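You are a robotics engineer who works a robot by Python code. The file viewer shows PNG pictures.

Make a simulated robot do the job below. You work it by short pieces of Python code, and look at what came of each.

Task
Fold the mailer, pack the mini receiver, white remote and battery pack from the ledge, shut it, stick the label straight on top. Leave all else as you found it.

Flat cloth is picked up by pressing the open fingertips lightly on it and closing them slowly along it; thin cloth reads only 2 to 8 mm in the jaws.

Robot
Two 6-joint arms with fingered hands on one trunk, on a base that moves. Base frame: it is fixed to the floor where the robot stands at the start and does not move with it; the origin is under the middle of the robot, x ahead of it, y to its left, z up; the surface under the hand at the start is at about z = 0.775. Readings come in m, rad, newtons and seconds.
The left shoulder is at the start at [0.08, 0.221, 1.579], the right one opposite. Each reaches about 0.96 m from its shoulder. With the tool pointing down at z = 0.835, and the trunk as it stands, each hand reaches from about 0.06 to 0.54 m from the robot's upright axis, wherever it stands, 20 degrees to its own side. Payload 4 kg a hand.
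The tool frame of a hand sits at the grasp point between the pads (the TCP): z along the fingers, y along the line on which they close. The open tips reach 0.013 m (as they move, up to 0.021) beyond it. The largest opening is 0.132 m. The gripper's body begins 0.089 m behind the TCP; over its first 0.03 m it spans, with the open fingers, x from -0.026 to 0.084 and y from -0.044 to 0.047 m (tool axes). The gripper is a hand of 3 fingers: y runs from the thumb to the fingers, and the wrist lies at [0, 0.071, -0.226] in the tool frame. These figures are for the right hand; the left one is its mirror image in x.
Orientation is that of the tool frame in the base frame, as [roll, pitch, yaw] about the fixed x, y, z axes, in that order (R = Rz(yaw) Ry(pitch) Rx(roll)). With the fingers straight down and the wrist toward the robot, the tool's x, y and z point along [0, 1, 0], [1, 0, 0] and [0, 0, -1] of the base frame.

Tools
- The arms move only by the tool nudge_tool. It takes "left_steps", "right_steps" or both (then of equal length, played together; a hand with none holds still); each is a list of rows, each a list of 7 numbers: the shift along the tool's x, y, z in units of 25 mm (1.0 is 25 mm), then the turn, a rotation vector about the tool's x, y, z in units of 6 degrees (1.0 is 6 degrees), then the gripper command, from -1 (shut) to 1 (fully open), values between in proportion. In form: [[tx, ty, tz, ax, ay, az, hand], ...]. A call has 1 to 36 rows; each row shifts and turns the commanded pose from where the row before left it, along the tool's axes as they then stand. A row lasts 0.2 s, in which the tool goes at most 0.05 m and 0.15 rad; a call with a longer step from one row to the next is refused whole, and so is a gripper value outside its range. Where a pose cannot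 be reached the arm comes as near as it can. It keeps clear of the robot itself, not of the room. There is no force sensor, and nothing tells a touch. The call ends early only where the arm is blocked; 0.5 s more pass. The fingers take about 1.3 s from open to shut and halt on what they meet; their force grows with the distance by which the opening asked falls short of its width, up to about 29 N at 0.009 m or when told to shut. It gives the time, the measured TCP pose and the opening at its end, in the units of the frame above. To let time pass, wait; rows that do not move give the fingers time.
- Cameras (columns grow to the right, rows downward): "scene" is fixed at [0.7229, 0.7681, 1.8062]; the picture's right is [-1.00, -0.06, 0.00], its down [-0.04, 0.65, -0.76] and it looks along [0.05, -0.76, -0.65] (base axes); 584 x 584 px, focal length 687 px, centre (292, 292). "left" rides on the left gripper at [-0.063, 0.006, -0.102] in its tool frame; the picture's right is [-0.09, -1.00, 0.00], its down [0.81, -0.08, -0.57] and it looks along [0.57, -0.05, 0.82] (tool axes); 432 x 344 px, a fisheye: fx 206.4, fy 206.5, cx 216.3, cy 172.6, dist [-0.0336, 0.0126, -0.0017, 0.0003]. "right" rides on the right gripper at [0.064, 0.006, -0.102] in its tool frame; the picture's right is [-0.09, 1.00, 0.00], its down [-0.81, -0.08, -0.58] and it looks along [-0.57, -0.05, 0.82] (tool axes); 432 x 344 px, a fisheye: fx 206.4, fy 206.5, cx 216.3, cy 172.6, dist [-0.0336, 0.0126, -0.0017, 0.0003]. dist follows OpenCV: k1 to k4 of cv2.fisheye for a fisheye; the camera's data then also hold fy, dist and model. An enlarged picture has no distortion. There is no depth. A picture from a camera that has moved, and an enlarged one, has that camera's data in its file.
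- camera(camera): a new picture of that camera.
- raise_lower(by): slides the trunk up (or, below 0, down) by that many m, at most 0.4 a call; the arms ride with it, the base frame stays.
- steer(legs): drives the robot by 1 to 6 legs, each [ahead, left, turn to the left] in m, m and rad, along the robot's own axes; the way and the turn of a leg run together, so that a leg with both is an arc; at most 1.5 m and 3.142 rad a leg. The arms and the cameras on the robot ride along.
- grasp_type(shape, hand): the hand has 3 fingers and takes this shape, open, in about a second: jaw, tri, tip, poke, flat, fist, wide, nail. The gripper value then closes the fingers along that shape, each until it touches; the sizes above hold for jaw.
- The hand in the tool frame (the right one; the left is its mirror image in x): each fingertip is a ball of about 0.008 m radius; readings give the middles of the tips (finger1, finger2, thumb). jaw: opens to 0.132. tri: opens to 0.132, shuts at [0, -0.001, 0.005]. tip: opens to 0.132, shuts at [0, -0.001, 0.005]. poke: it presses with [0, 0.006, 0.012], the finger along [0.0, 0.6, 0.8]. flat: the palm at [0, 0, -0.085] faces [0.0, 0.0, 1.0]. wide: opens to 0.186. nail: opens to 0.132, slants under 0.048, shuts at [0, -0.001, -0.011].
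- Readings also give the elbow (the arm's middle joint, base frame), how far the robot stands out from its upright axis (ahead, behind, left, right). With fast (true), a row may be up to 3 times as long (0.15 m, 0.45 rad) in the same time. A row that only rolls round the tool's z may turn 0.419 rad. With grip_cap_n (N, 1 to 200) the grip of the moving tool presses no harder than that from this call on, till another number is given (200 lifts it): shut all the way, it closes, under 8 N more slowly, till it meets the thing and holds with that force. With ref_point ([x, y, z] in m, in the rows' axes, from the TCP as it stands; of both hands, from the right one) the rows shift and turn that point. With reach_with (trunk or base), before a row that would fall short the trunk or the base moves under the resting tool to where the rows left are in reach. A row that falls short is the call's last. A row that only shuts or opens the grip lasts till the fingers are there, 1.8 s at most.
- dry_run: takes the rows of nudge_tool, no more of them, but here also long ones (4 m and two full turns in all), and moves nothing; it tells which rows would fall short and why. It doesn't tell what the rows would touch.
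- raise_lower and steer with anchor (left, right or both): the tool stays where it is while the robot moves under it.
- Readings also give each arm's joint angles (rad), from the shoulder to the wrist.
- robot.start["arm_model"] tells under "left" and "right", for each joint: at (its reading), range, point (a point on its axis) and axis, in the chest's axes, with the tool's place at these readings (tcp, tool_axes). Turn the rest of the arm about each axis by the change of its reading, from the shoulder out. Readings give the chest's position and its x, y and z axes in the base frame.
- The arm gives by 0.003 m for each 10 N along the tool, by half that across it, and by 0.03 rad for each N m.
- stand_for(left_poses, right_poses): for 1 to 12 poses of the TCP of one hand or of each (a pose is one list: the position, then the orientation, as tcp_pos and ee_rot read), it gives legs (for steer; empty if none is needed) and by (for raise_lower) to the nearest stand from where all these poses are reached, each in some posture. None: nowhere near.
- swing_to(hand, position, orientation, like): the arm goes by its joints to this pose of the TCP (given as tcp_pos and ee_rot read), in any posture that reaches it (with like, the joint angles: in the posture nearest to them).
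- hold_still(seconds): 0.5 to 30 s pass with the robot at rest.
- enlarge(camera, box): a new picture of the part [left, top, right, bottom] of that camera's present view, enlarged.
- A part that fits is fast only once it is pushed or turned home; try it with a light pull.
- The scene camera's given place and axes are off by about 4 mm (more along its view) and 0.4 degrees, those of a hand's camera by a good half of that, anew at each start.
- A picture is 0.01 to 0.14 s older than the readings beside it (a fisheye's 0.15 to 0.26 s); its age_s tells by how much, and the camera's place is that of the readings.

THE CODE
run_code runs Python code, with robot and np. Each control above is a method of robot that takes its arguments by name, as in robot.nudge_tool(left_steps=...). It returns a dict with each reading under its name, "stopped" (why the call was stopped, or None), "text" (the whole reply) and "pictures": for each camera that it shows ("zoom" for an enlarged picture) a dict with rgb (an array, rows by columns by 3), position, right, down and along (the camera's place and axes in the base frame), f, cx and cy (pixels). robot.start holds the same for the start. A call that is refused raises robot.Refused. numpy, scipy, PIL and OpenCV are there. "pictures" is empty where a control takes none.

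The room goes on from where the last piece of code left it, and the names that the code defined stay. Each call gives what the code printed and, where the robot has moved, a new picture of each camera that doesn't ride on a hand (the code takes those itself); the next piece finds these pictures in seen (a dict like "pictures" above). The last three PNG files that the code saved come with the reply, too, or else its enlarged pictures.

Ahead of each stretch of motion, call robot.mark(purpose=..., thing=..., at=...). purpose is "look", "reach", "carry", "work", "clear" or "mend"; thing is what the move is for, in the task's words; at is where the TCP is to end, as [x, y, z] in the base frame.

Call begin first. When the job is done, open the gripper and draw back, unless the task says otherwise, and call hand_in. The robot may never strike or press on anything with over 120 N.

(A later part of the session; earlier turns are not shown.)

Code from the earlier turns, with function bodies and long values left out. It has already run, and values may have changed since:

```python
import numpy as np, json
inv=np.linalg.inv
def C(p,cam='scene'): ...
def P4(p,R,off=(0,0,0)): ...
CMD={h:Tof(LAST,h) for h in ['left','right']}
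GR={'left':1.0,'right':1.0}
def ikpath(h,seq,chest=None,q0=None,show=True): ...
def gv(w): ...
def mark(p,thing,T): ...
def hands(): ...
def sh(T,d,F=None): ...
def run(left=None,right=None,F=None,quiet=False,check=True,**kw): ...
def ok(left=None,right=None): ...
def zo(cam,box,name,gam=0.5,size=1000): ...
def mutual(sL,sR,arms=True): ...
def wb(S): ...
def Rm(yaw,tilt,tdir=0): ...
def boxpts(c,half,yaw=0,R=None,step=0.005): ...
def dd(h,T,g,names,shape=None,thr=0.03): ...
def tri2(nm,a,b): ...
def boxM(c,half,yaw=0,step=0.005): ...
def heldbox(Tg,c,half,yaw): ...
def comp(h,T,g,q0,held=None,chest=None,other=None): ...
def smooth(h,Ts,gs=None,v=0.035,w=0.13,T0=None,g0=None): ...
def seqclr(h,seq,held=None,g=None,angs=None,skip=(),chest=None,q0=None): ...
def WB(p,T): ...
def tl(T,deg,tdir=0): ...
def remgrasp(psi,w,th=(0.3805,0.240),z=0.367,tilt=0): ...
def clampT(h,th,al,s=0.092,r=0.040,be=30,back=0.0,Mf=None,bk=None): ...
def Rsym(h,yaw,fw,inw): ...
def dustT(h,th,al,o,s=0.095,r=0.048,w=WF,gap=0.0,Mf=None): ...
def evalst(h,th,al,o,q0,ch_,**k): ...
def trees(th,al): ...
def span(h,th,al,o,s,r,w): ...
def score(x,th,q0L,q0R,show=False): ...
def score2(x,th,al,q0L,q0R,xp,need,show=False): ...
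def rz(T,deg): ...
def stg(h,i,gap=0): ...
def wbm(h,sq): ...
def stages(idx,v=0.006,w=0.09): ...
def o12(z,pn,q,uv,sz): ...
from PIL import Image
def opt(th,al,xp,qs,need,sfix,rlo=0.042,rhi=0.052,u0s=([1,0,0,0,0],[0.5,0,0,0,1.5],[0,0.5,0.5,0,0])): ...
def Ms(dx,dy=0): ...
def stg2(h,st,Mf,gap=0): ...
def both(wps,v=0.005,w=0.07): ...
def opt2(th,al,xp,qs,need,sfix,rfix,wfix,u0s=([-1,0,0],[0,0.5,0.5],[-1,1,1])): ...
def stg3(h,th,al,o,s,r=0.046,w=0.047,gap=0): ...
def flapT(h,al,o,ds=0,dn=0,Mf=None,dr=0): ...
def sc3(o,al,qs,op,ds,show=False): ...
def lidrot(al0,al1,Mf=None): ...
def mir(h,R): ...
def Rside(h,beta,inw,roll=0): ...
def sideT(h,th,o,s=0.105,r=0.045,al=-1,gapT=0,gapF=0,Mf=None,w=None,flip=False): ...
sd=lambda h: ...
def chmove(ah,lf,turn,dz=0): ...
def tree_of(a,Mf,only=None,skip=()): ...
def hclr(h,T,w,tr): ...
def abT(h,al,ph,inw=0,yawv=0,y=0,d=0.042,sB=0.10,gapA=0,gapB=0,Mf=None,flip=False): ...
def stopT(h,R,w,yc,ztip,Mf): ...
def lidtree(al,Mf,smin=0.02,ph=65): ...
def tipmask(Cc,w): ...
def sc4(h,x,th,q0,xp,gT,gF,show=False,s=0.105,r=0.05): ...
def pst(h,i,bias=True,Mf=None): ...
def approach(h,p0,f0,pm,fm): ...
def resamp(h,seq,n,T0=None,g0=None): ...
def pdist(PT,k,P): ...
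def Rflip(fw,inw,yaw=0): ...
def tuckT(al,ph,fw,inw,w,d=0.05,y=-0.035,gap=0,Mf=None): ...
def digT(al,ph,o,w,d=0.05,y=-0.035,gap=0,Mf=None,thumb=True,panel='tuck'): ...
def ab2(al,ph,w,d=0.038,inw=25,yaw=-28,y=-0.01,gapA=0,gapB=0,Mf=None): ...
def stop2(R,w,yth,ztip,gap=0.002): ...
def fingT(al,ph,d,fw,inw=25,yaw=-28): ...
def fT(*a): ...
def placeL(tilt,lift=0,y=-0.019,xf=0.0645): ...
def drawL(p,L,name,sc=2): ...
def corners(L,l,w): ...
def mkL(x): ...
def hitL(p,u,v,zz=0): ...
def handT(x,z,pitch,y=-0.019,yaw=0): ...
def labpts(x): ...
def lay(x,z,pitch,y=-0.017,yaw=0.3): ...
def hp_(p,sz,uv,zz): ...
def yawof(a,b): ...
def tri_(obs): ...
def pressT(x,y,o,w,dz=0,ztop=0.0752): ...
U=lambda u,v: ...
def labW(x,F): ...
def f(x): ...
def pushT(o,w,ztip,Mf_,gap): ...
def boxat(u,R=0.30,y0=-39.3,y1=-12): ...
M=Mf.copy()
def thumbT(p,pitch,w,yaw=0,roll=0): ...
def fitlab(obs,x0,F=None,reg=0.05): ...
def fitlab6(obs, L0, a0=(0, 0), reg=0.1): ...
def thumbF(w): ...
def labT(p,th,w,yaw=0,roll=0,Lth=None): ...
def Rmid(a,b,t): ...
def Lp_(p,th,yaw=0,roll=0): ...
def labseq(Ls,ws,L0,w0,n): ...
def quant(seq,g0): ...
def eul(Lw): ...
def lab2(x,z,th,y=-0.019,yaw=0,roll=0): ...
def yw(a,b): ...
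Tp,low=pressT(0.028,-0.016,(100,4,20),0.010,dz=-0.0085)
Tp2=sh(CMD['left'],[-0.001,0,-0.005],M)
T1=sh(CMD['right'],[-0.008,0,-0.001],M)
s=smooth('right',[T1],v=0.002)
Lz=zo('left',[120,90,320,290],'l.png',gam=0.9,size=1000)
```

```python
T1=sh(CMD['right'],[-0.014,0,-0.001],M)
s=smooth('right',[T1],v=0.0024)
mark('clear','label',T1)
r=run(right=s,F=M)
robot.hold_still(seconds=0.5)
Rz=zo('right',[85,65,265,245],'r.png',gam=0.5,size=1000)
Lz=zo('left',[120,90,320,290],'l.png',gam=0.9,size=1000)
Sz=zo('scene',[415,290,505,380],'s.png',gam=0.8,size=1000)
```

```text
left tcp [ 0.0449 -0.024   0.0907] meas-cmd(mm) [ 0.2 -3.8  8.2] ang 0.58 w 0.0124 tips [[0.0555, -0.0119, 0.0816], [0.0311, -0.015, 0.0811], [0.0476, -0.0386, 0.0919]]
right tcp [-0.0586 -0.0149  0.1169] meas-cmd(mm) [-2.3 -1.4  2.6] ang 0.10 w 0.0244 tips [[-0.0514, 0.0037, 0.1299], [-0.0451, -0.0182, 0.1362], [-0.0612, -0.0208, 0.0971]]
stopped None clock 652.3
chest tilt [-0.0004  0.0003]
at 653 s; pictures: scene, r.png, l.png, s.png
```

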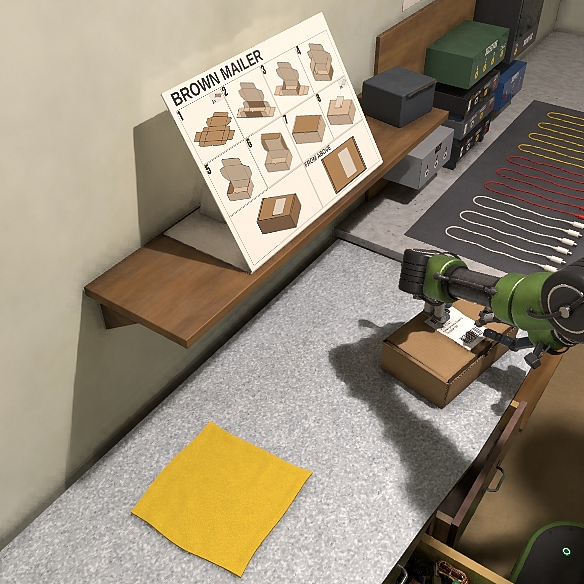

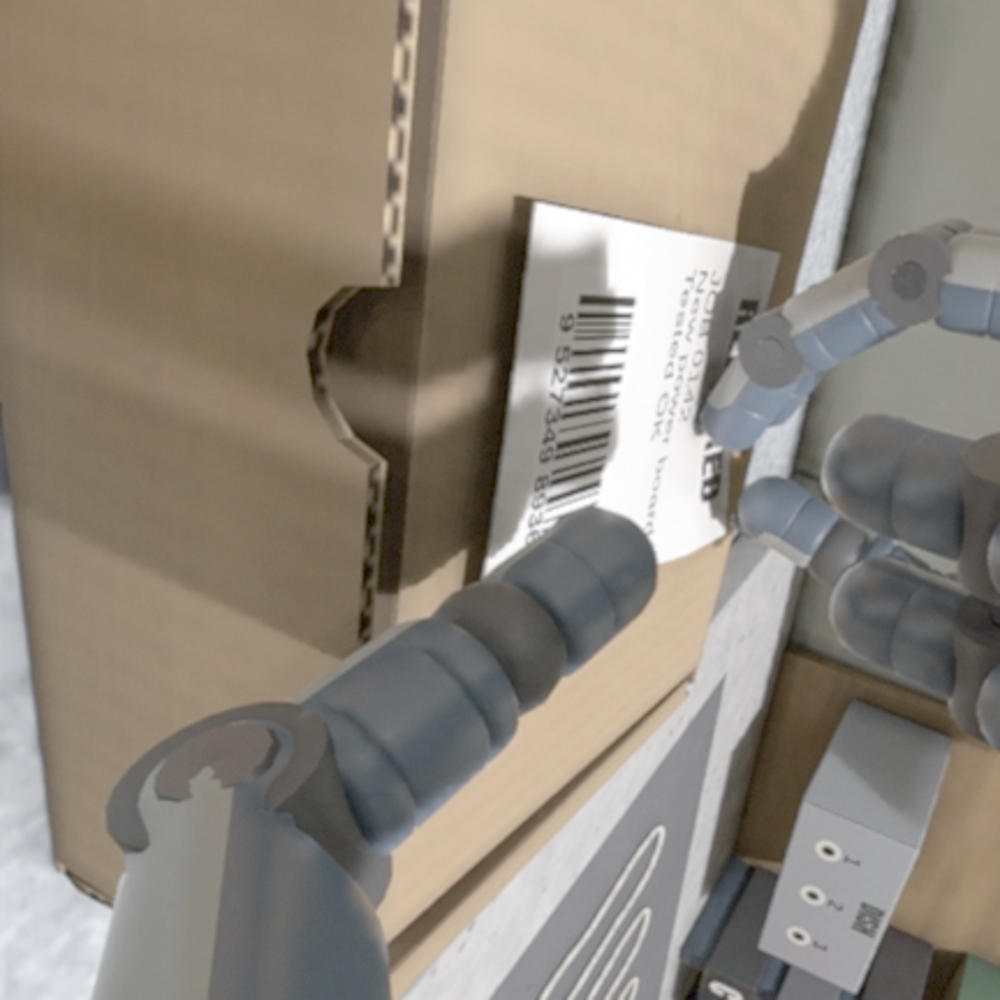

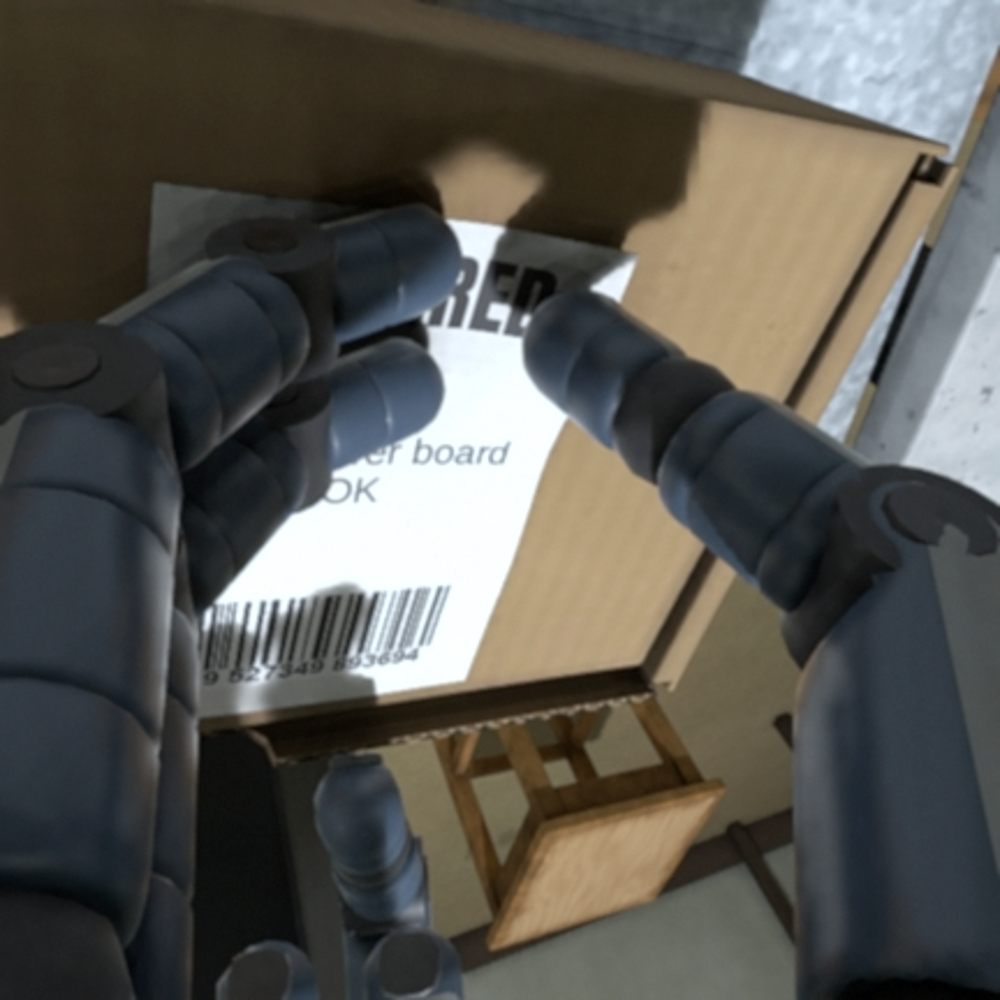

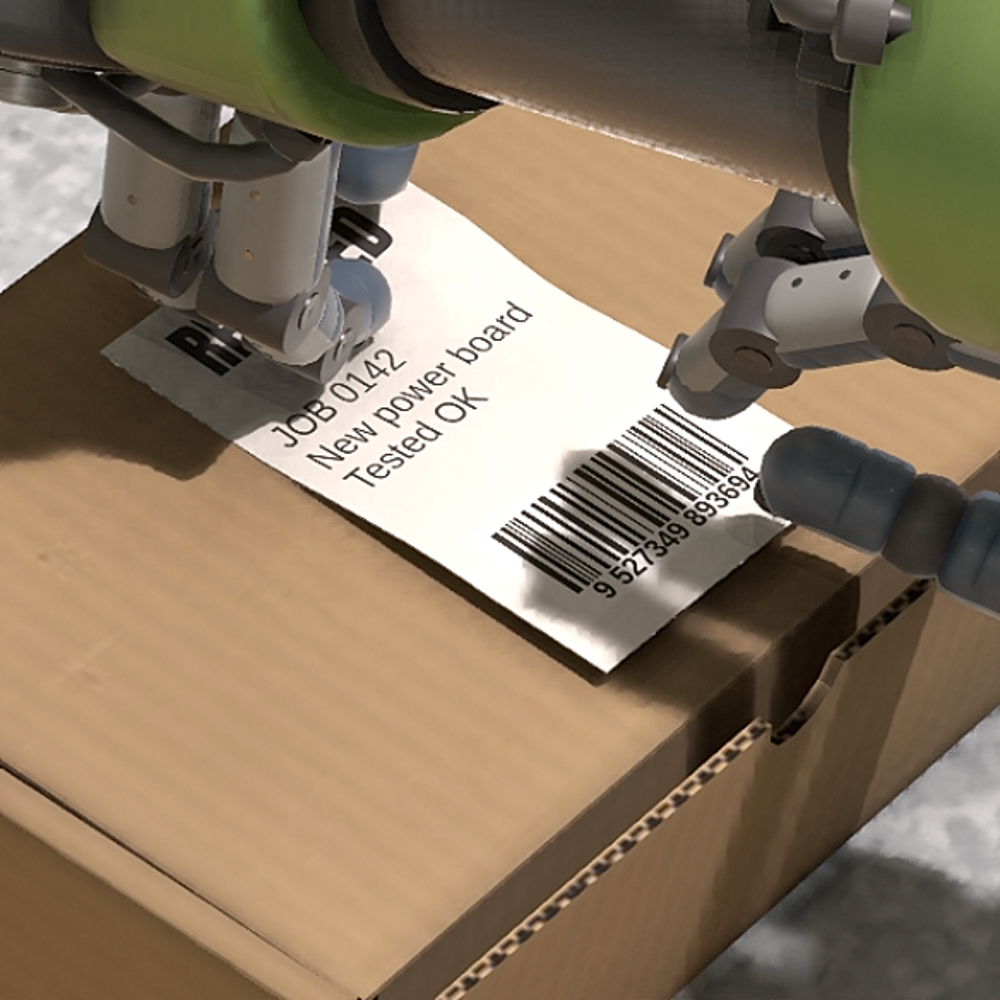

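```python
for nm,p,u1,u2,z1,z2 in (('far L',Lz,(154,182),(637,255),.073,.073),('back L',Lz,(330,15),(915,147),.073,.073),('near L',Lz,(200,717),(465,682),.075,.075),('lidfront L',Lz,(200,731),(640,667),.073,.073),
   ('side S',Sz,(100,352),(608,672),.0748,.077),('side R',Rz,(780,253),(533,200),.0748,.077),('near R',Rz,(533,200),(481,576),.077,.077),('lidfront R',Rz,(446,0),(400,590),.0748,.0748)):
    a=hp_(p,1000,u1,z1);b=hp_(p,1000,u2,z2);print(nm,a,b,yw(a,b),np.linalg.norm(a-b).round(4))
print(tri_([(Sz,1000,(608,672)),(Rz,1000,(533,200))]),tri_([(Sz,1000,(100,352)),(Rz,1000,(780,253)),(Lz,1000,(154,182))]))
Lz=zo('left',[120,90,320,290],'l.png',gam=0.9,size=1000)
Sz=zo('scene',[415,290,505,380],'s.png',gam=0.8,size=1000)
```

```text
far L [0.0584 0.0209 0.073 ] [ 0.0544 -0.0579  0.073 ] -2.91 0.0789
back L [0.0829 0.0007 0.073 ] [ 0.0804 -0.1095  0.073 ] -1.3 0.1102
near L [-0.0543  0.0087  0.075 ] [-0.0563 -0.0516  0.075 ] -1.9 0.0603
lidfront L [-0.0619  0.0081  0.073 ] [-0.0644 -0.1066  0.073 ] -1.25 0.1147
side S [0.0594 0.0214 0.0748] [-0.0551  0.0257  0.077 ] -92.15 0.1146
side R [0.0566 0.0172 0.0748] [-0.0571  0.0201  0.077 ] -91.46 0.1138
near R [-0.0571  0.0201  0.077 ] [-0.0578 -0.0344  0.077 ] -0.74 0.0545
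lidfront R [-0.0745  0.0376  0.0748] [-0.0736 -0.0323  0.0748] 0.74 0.0699
[-0.0523  0.0203  0.0728] [0.0595 0.0194 0.0738]
at 653 s; pictures: l.png, s.png
```

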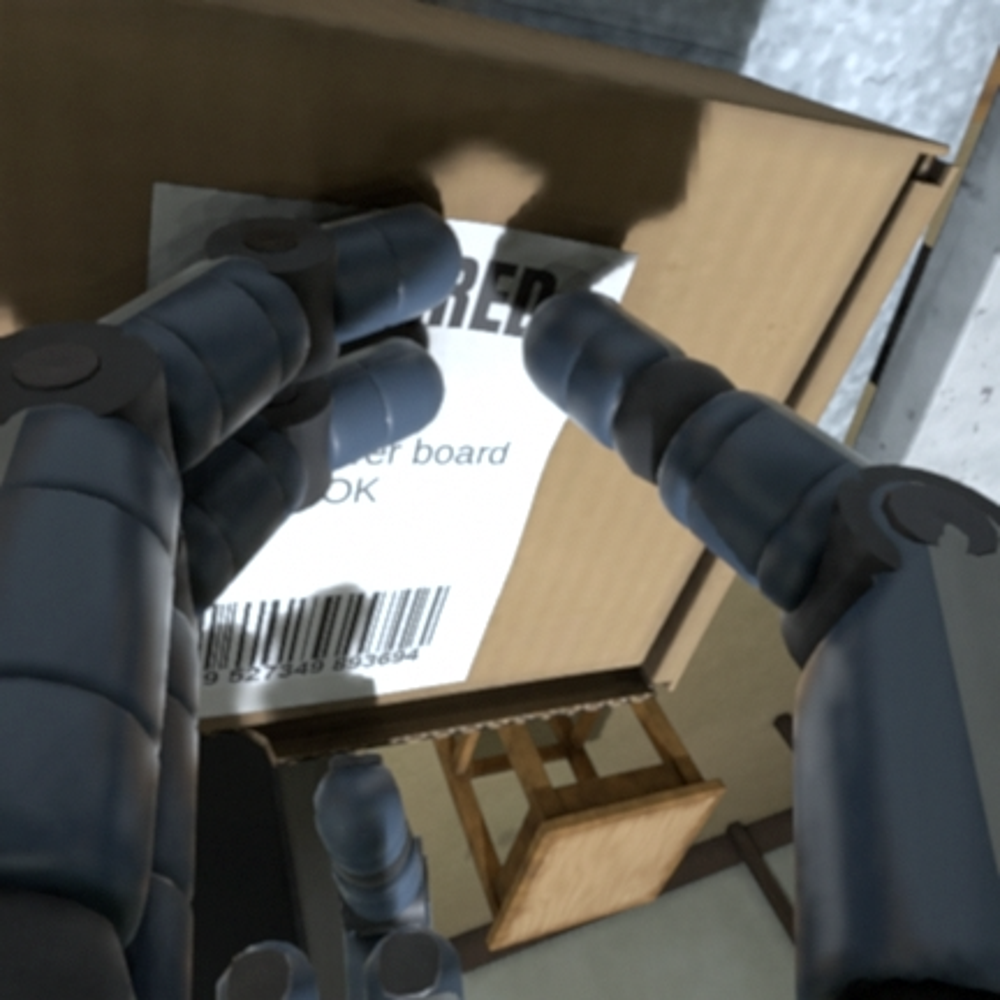

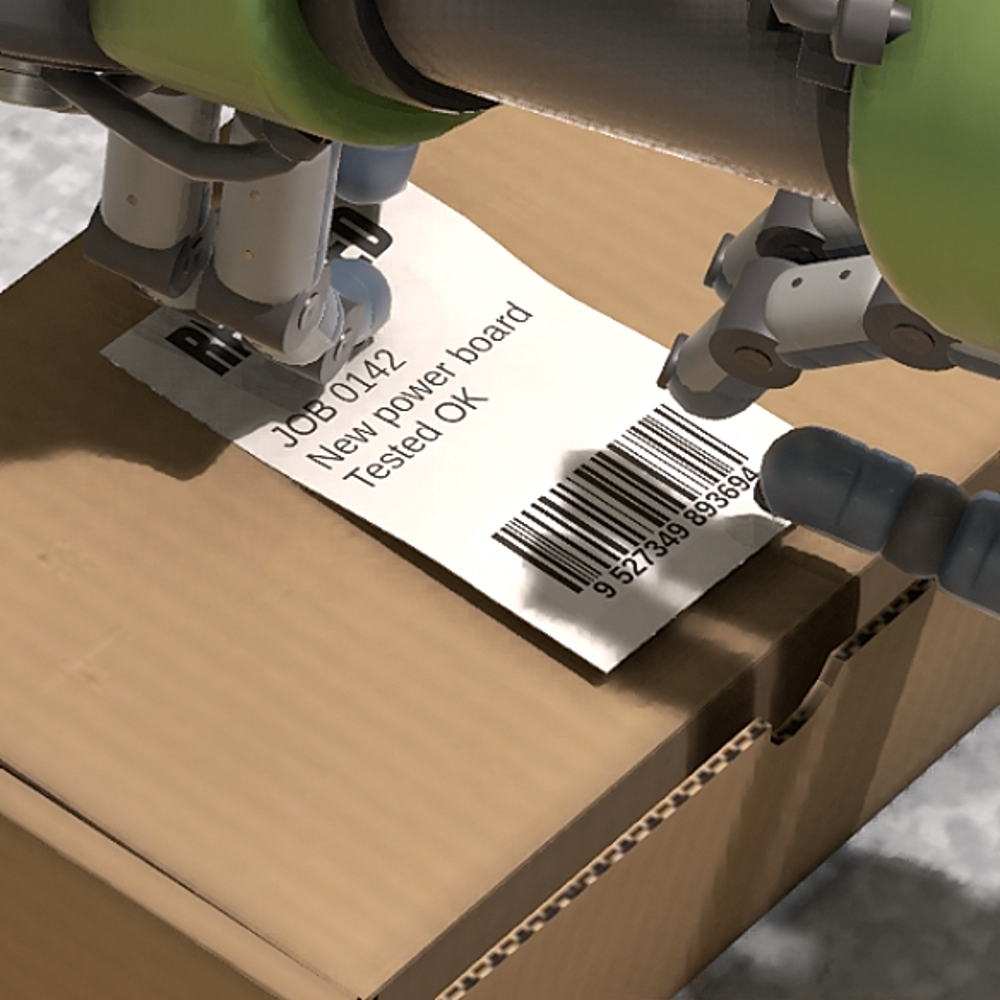

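```python
Rr0=(inv(M)@CMD['right'])[:3,:3]
RE=handT(-0.10,0.205,35,y=-0.14,yaw=20)
wr=[sh(CMD['right'],[-0.025,-0.008,0.016],M),M@P4([-0.10,-0.07,0.17],Rmid(Rr0,(inv(M)@RE)[:3,:3],0.5)),RE]
sR=quant(smooth('right',wr,[GR['right'],gv(0.06),1.0],v=0.014,w=0.06),GR['right'])
def hop(x0,x1,y0,y1,dz0,dz1,T0=None):
    o=(100,4,20);P_=lambda x,y,dz:pressT(x,y,o,0.010,dz=dz)[0]
    a=smooth('left',[P_(x0,y0,-0.004)],v=0.0035,T0=T0)
    b=smooth('left',[P_(x0+0.1*(x1-x0),y0+0.1*(y1-y0),0.004),P_((x0+x1)/2,(y0+y1)/2,0.008),P_(x0+0.9*(x1-x0),y0+0.9*(y1-y0),0.004),P_(x1,y1,-0.004)],v=0.009,T0=a[-1][0])
    c=smooth('left',[P_(x1,y1,dz1)],v=0.0025,T0=b[-1][0])
    return a+b+c
sL=hop(0.027,-0.013,-0.016,-0.015,-0.0135,-0.0115)
print(len(sL),len(sR));print(mutual(sL,sR));seqclr('right',sR);ikpath('left',sL);ok(sL,sR)
```

```text
12 13
[64, 71, 75, 75, 71, 67, 65, 62, 67, 77, 88, 101, 113]
right 13 rows; max err 0.0000 margins [1.06 0.54 0.38 2.32 0.69 2.17] maxstep 0.11 q_end [-0.1  -0.61  0.    2.18  0.01 -1.31 -0.06]
['front 15', 'front 25', 'front 30', 'front 36', 'front 43', 'front 50', 'front 56', 'front 61', 'front 65', 'front 70', 'front 75', 'front 83', 'front 90']
left 12 rows; max err 0.0000 margins [1.51 1.45 0.45 1.68 0.85 1.53] maxstep 0.08 q_end [-0.36  0.31  0.    0.93  1.14 -1.13  1.42]
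['every row is in reach']
at 653 s; pictures: scene
```

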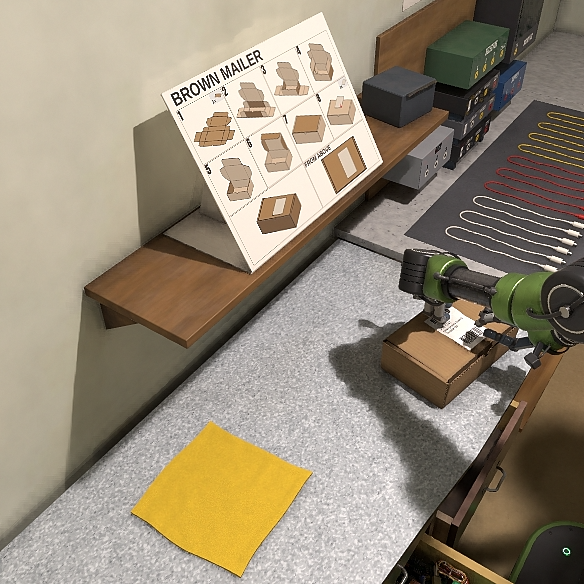

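```python
P_=lambda x,y,dz:pressT(x,y,(100,4,20),0.010,dz=dz)[0]
a=smooth('left',[P_(0.027,-0.016,-0.004)],v=0.003)
a+=smooth('left',[P_(0.026,-0.016,0.003),P_(0.020,-0.016,0.008)],v=0.005,T0=a[-1][0])
a=[(CMD['left'],GR['left'])]*(len(sR)-len(a))+a
print(mutual(a,sR))
mark('clear','label',sR[-1][0])
r=run(left=a,right=sR,F=M)
robot.hold_still(seconds=0.5)
Lp,Rp=hands();Rp=C(Rp,'right');Image.fromarray(Rp['rgb']).resize((864,688),Image.BICUBIC).save('r.png')
Lz=zo('left',[120,60,320,260],'l.png',gam=0.9,size=1000)
Sz=zo('scene',[415,290,505,380],'s.png',gam=0.8,size=1000)
```

```text
[62, 68, 71, 72, 73, 75, 79, 83, 89, 97, 105, 115, 122]
left tcp [ 0.0371 -0.0238  0.1041] meas-cmd(mm) [-0.6 -3.6  0.1] ang 0.70 w 0.0108 tips [[0.0475, -0.0114, 0.0951], [0.0234, -0.0149, 0.0944], [0.0398, -0.0383, 0.1053]]
right tcp [-0.1057 -0.1427  0.2112] meas-cmd(mm) [-1.8 -1.3  3.3] ang 0.27 w 0.1304 tips [[-0.0659, -0.1155, 0.2681], [-0.0571, -0.1379, 0.2686], [-0.1432, -0.157, 0.1475]]
stopped None clock 656.1
chest tilt [-0.0014  0.0005]
at 657 s; pictures: scene, r.png, l.png, s.png
```

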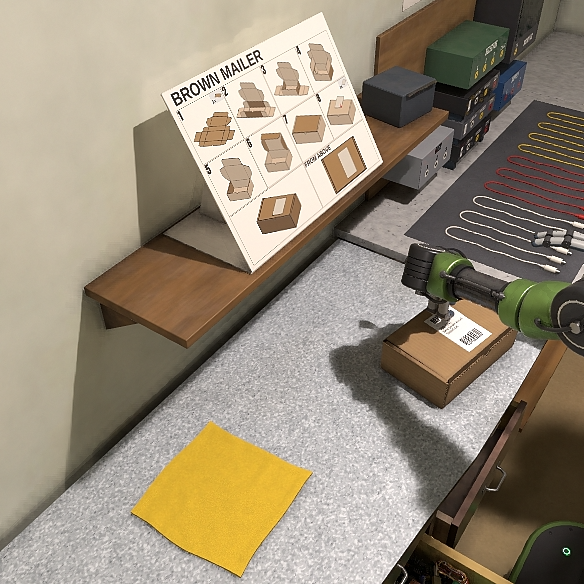

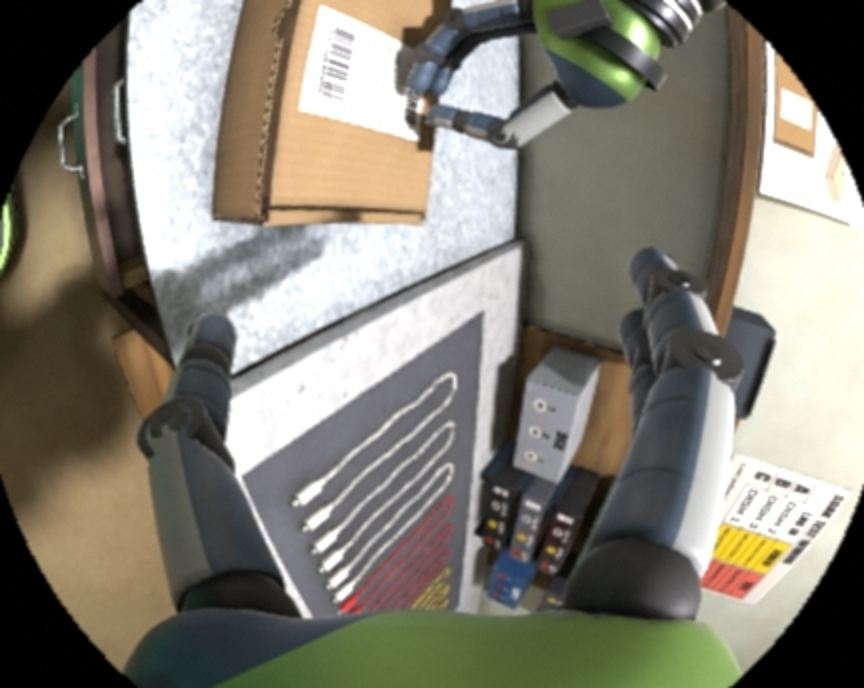

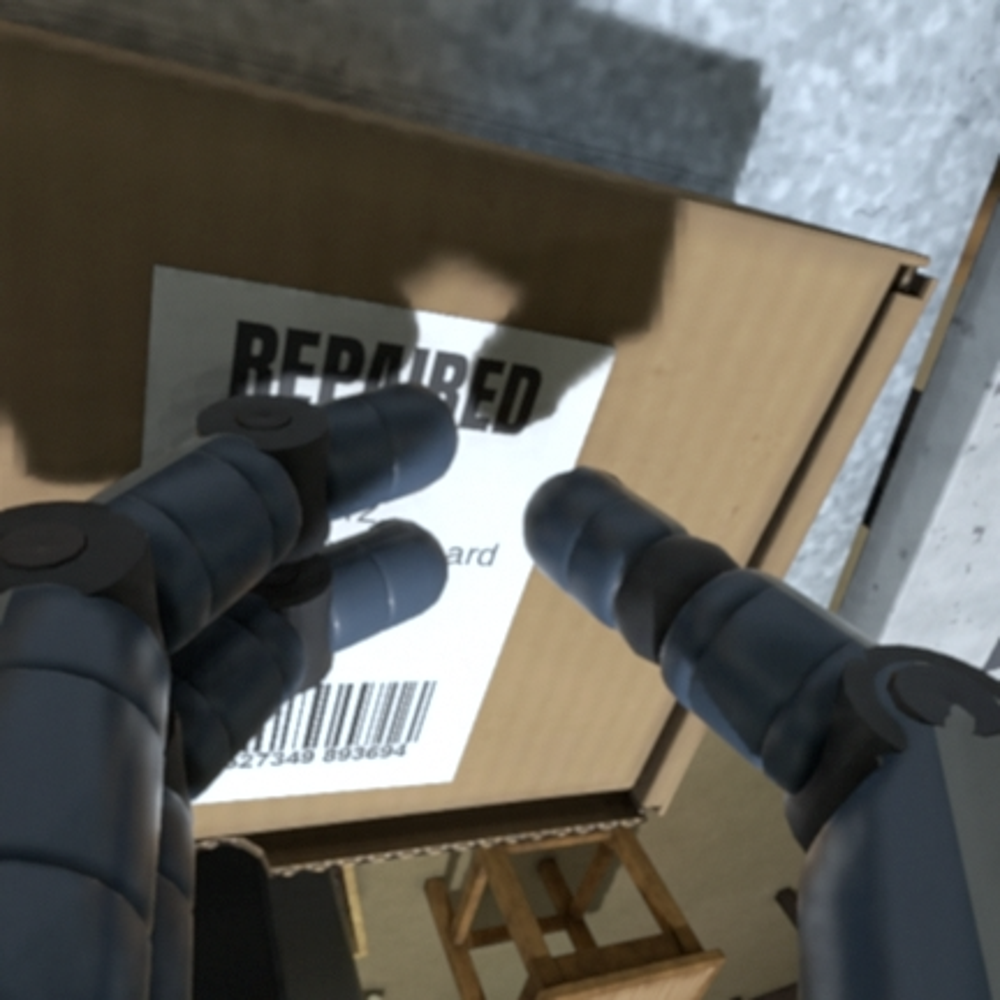

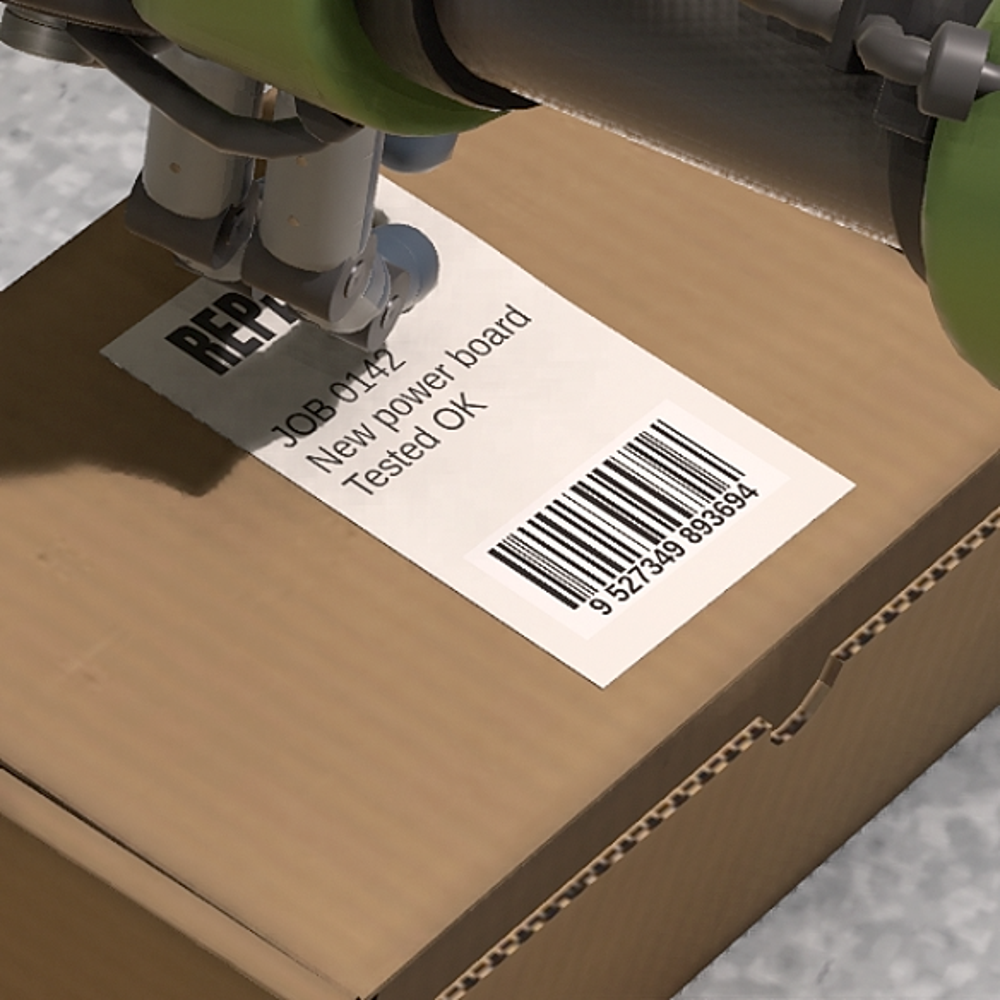

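```python
b=smooth('left',[P_(0.003,-0.015,0.009),P_(-0.011,-0.015,0.003),P_(-0.013,-0.015,-0.003)],v=0.008)
c=smooth('left',[P_(-0.013,-0.015,-0.0115)],v=0.0022,T0=b[-1][0])
s=b+c
mark('work','label',s[-1][0])
r=run(left=s,F=M)
Rz=zo('right',[100,0,260,120],'r.png',gam=0.9,size=1000)
Lz=zo('left',[120,60,320,260],'l.png',gam=0.9,size=1000)
Sz=zo('scene',[400,295,520,415],'s.png',gam=0.8,size=1000)
```

```text
left tcp [ 0.0047 -0.0224  0.0881] meas-cmd(mm) [ 0.  -3.3  3.6] ang 0.67 w 0.0114 tips [[0.0147, -0.0114, 0.0807], [-0.009, -0.0151, 0.0789], [0.0074, -0.037, 0.0893]]
right tcp [-0.106  -0.1425  0.2111] meas-cmd(mm) [-2.2 -1.1  3.2] ang 0.25 w 0.1303 tips [[-0.0665, -0.1152, 0.2682], [-0.0577, -0.1376, 0.2687], [-0.1433, -0.1568, 0.1473]]
stopped None clock 659.0
chest tilt [-0.0008  0.0002]
at 659 s; pictures: scene, r.png, l.png, s.png
```

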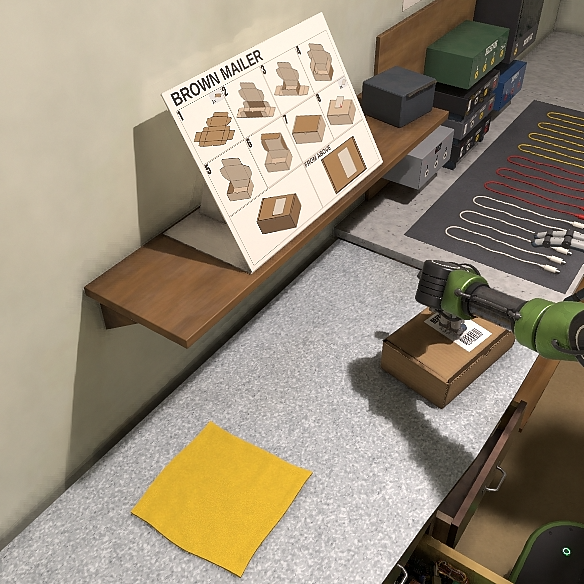

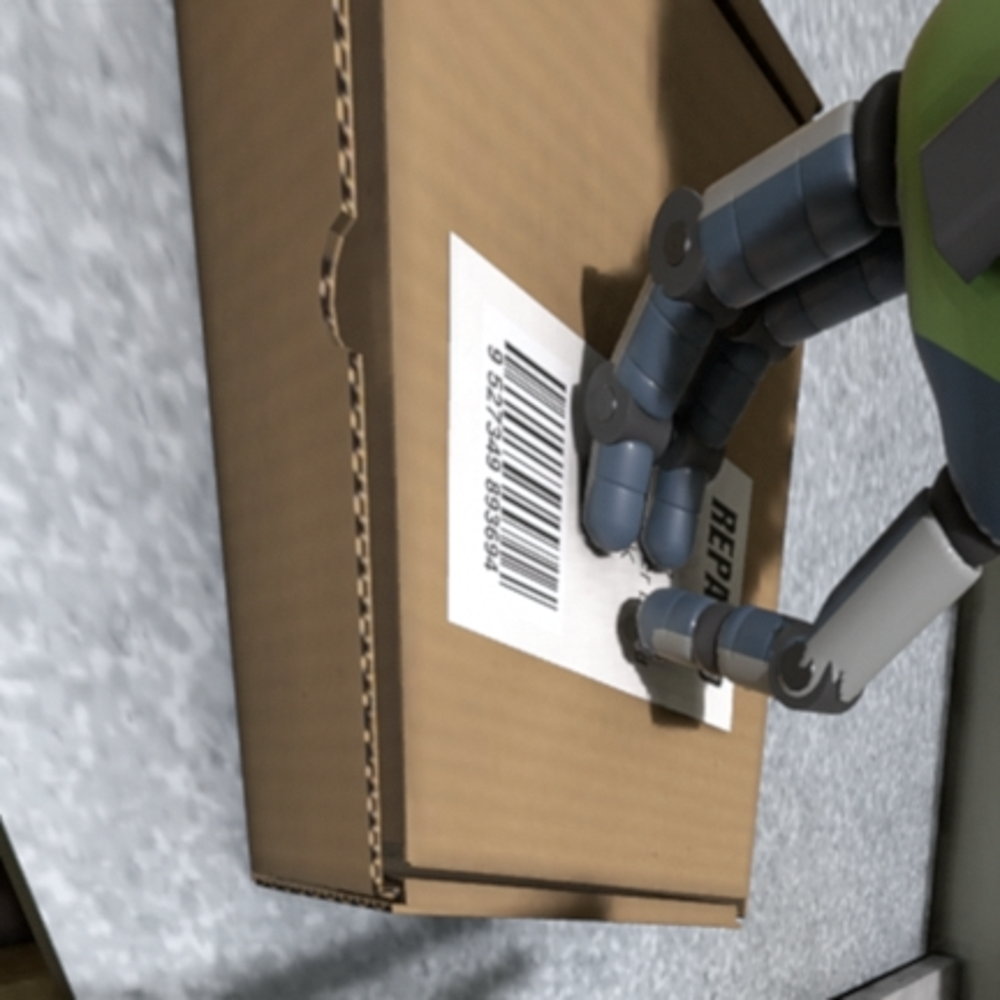

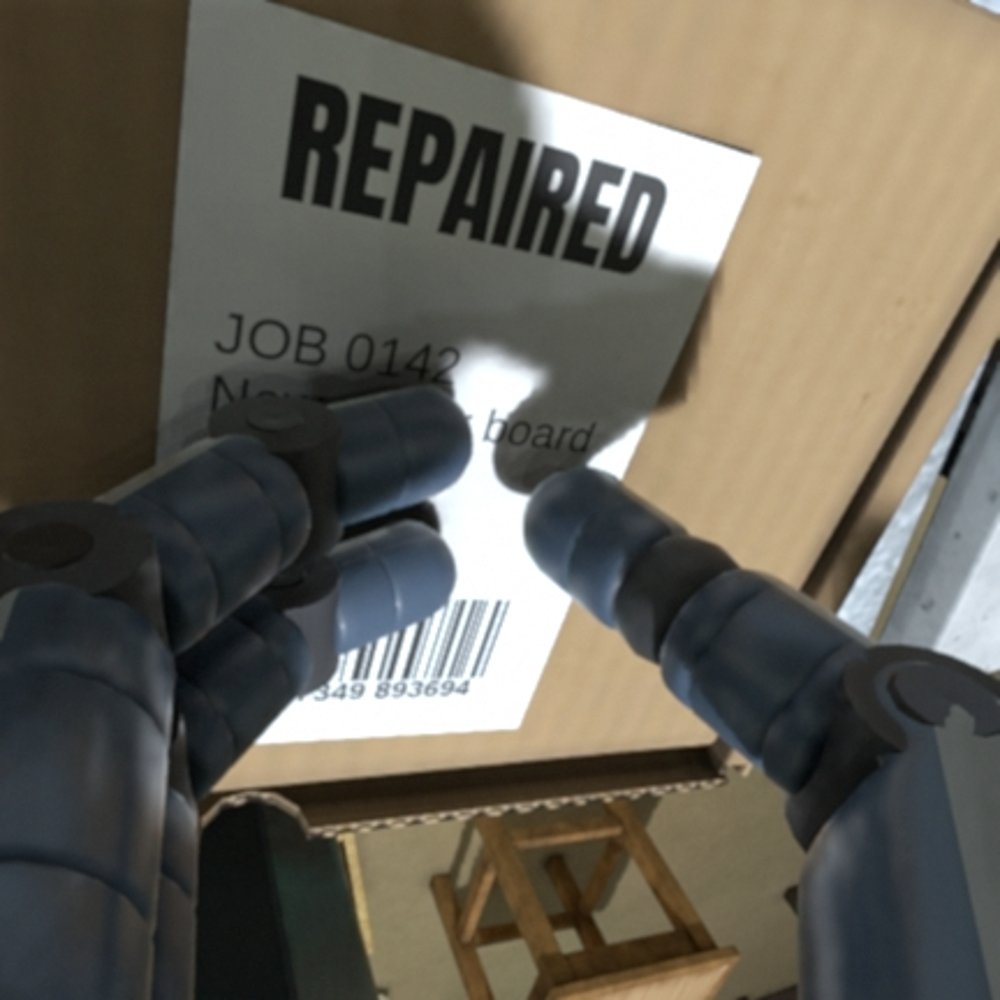

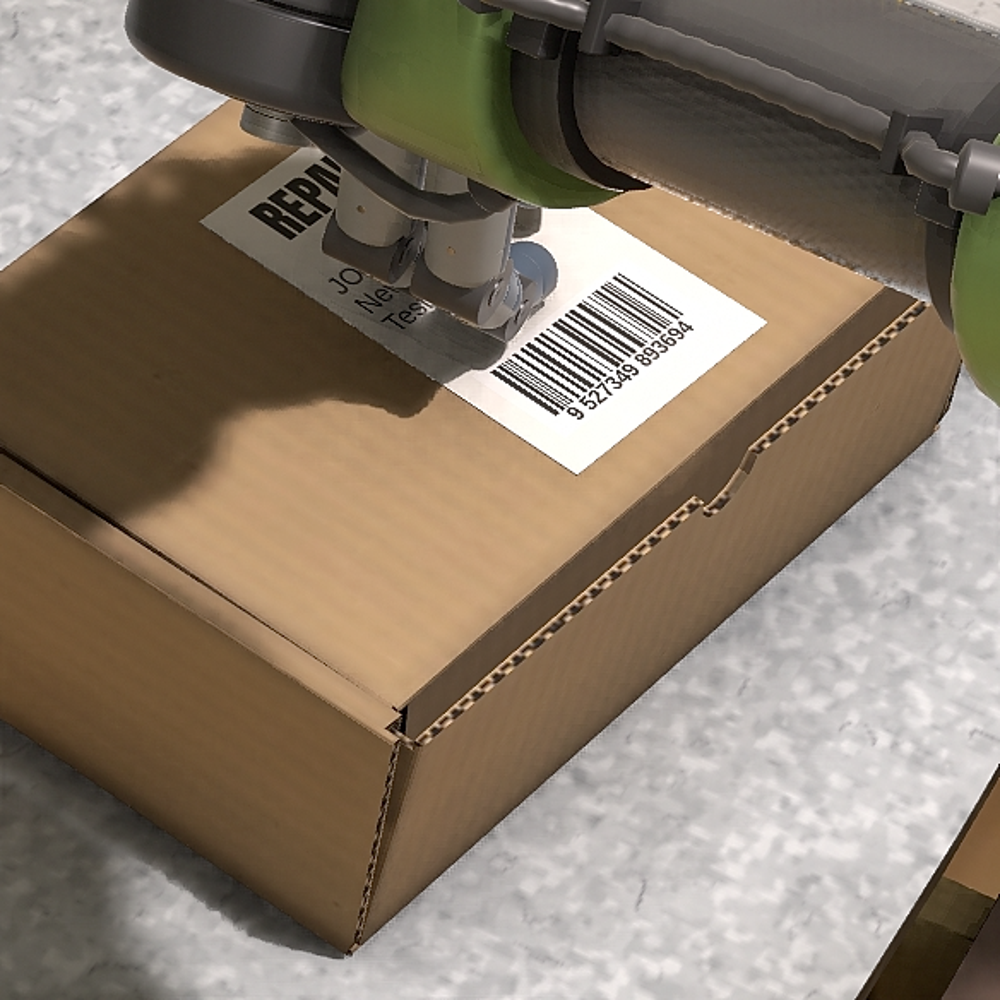

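```python
s=hop(-0.013,-0.051,-0.015,-0.015,-0.0115,-0.0135)
print(len(s),mutual(s,[(CMD['right'],GR['right'])]))
mark('work','label',s[-1][0])
r=run(left=s,F=M)
Rz=zo('right',[100,0,260,120],'r.png',gam=0.9,size=1000)
Lz=zo('left',[120,10,340,230],'l.png',gam=0.9,size=1000)
Sz=zo('scene',[400,295,520,415],'s.png',gam=0.8,size=1000)
```

```text
13 [112, 111, 110, 105, 101, 97, 95, 95, 97, 98, 100, 101, 102]
left tcp [-0.0351 -0.022   0.0871] meas-cmd(mm) [-1.8 -2.8  4.6] ang 0.67 w 0.0109 tips [[-0.0251, -0.0109, 0.0797], [-0.0489, -0.015, 0.0796], [-0.0324, -0.0365, 0.0883]]
right tcp [-0.1058 -0.1414  0.2116] meas-cmd(mm) [-2.   0.   3.7] ang 0.25 w 0.1303 tips [[-0.0663, -0.1141, 0.2687], [-0.0575, -0.1365, 0.2692], [-0.1431, -0.1557, 0.1478]]
stopped None clock 662.1
chest tilt [-0.0002 -0.0001]
at 662 s; pictures: scene, r.png, l.png, s.png
```

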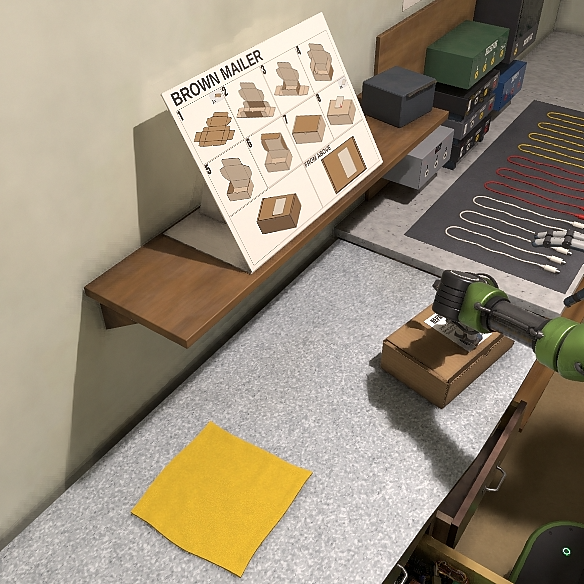

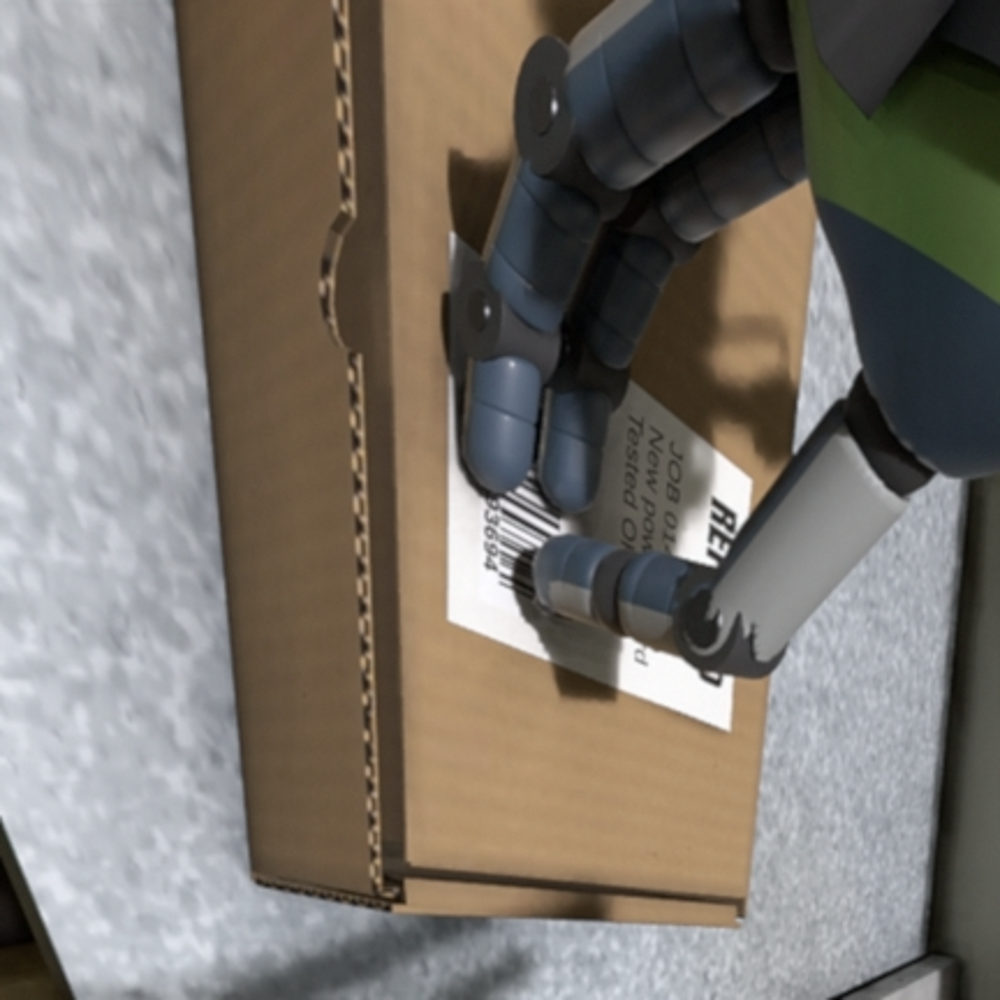

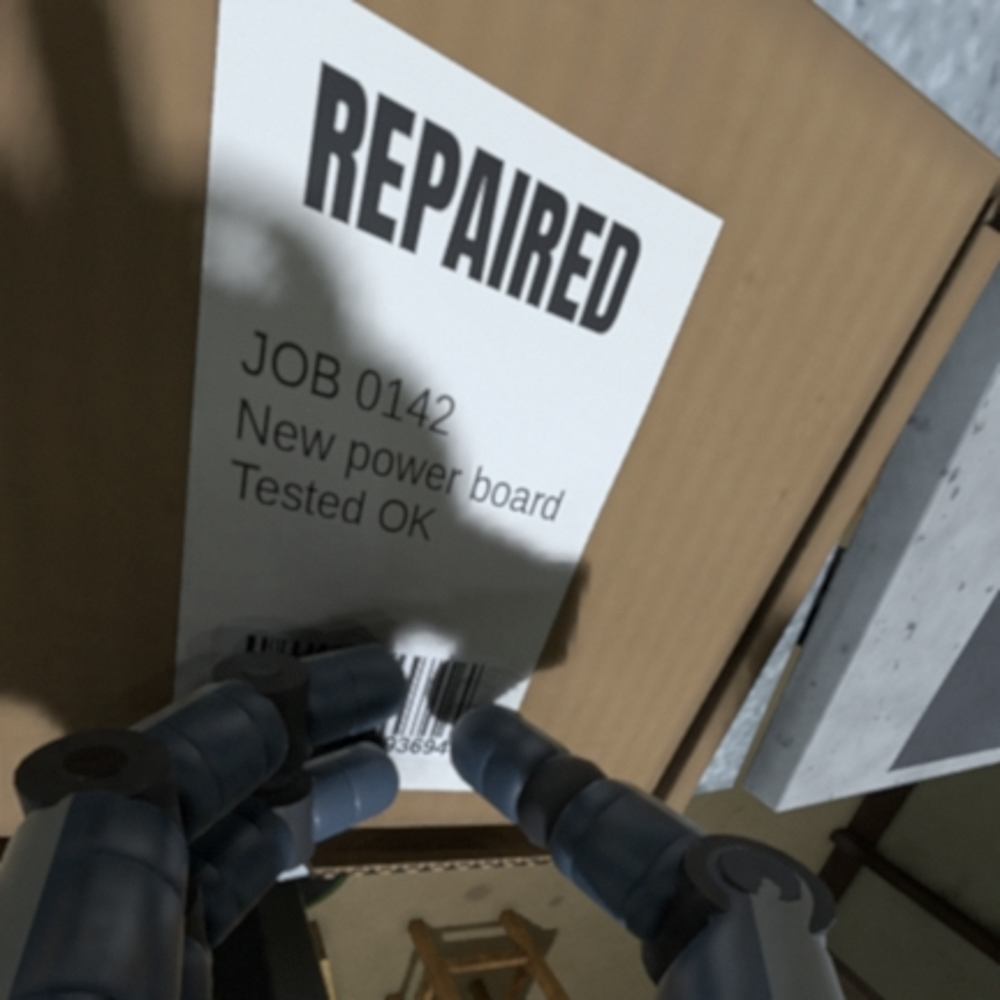

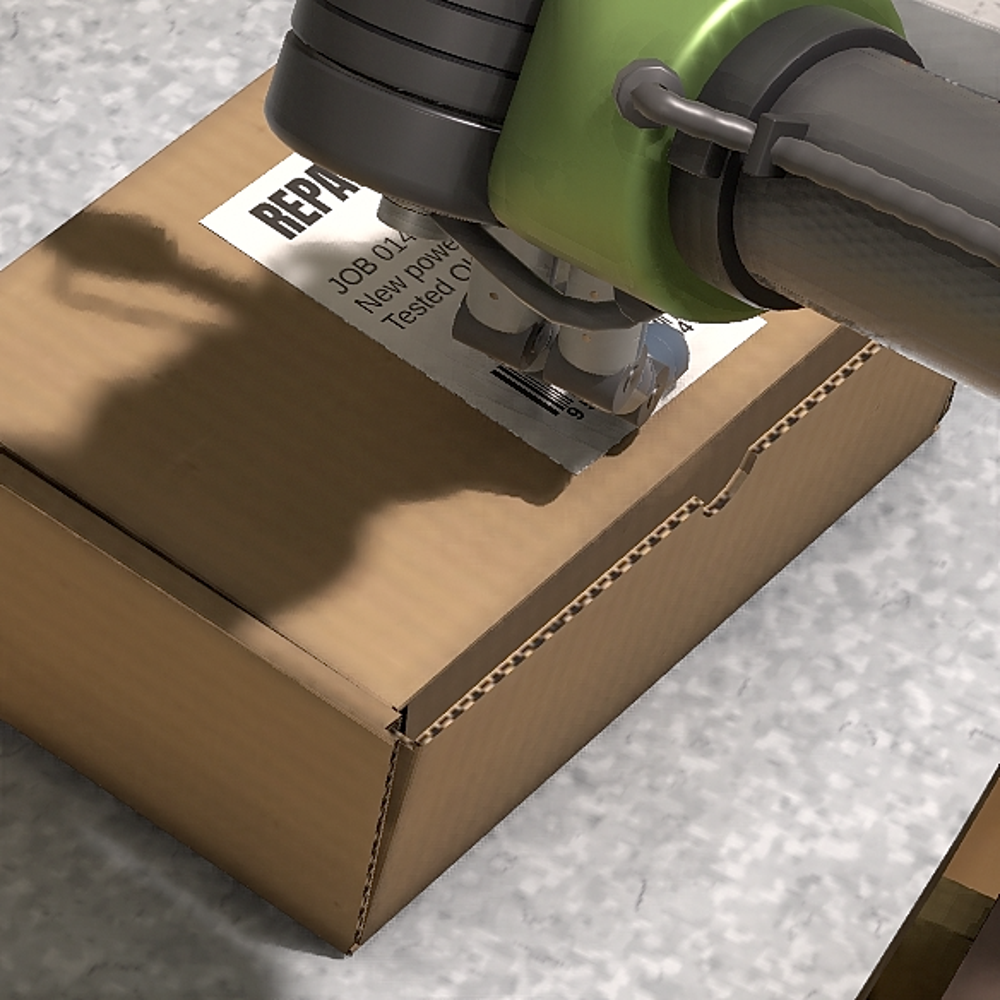

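```python
s=hop(-0.051,0.025,-0.015,-0.018,-0.0135,-0.011)
print(len(s))
mark('work','label',s[-1][0])
r=run(left=s,F=M)
Rz=zo('right',[100,0,260,120],'r.png',gam=0.9,size=1000)
Lz=zo('left',[120,60,320,260],'l.png',gam=0.9,size=1000)
Sz=zo('scene',[400,295,520,415],'s.png',gam=0.8,size=1000)
```

```text
16
left tcp [ 0.0427 -0.024   0.089 ] meas-cmd(mm) [ 0.  -1.8  4. ] ang 0.59 w 0.0108 tips [[0.0527, -0.0129, 0.0816], [0.029, -0.0171, 0.0814], [0.0455, -0.0385, 0.0902]]
right tcp [-0.1061 -0.1415  0.2109] meas-cmd(mm) [-2.3 -0.1  3. ] ang 0.25 w 0.1303 tips [[-0.0666, -0.1142, 0.268], [-0.0578, -0.1366, 0.2685], [-0.1434, -0.1558, 0.1471]]
stopped None clock 665.8
chest tilt [-0.0005  0.0001]
at 666 s; pictures: scene, r.png, l.png, s.png
```

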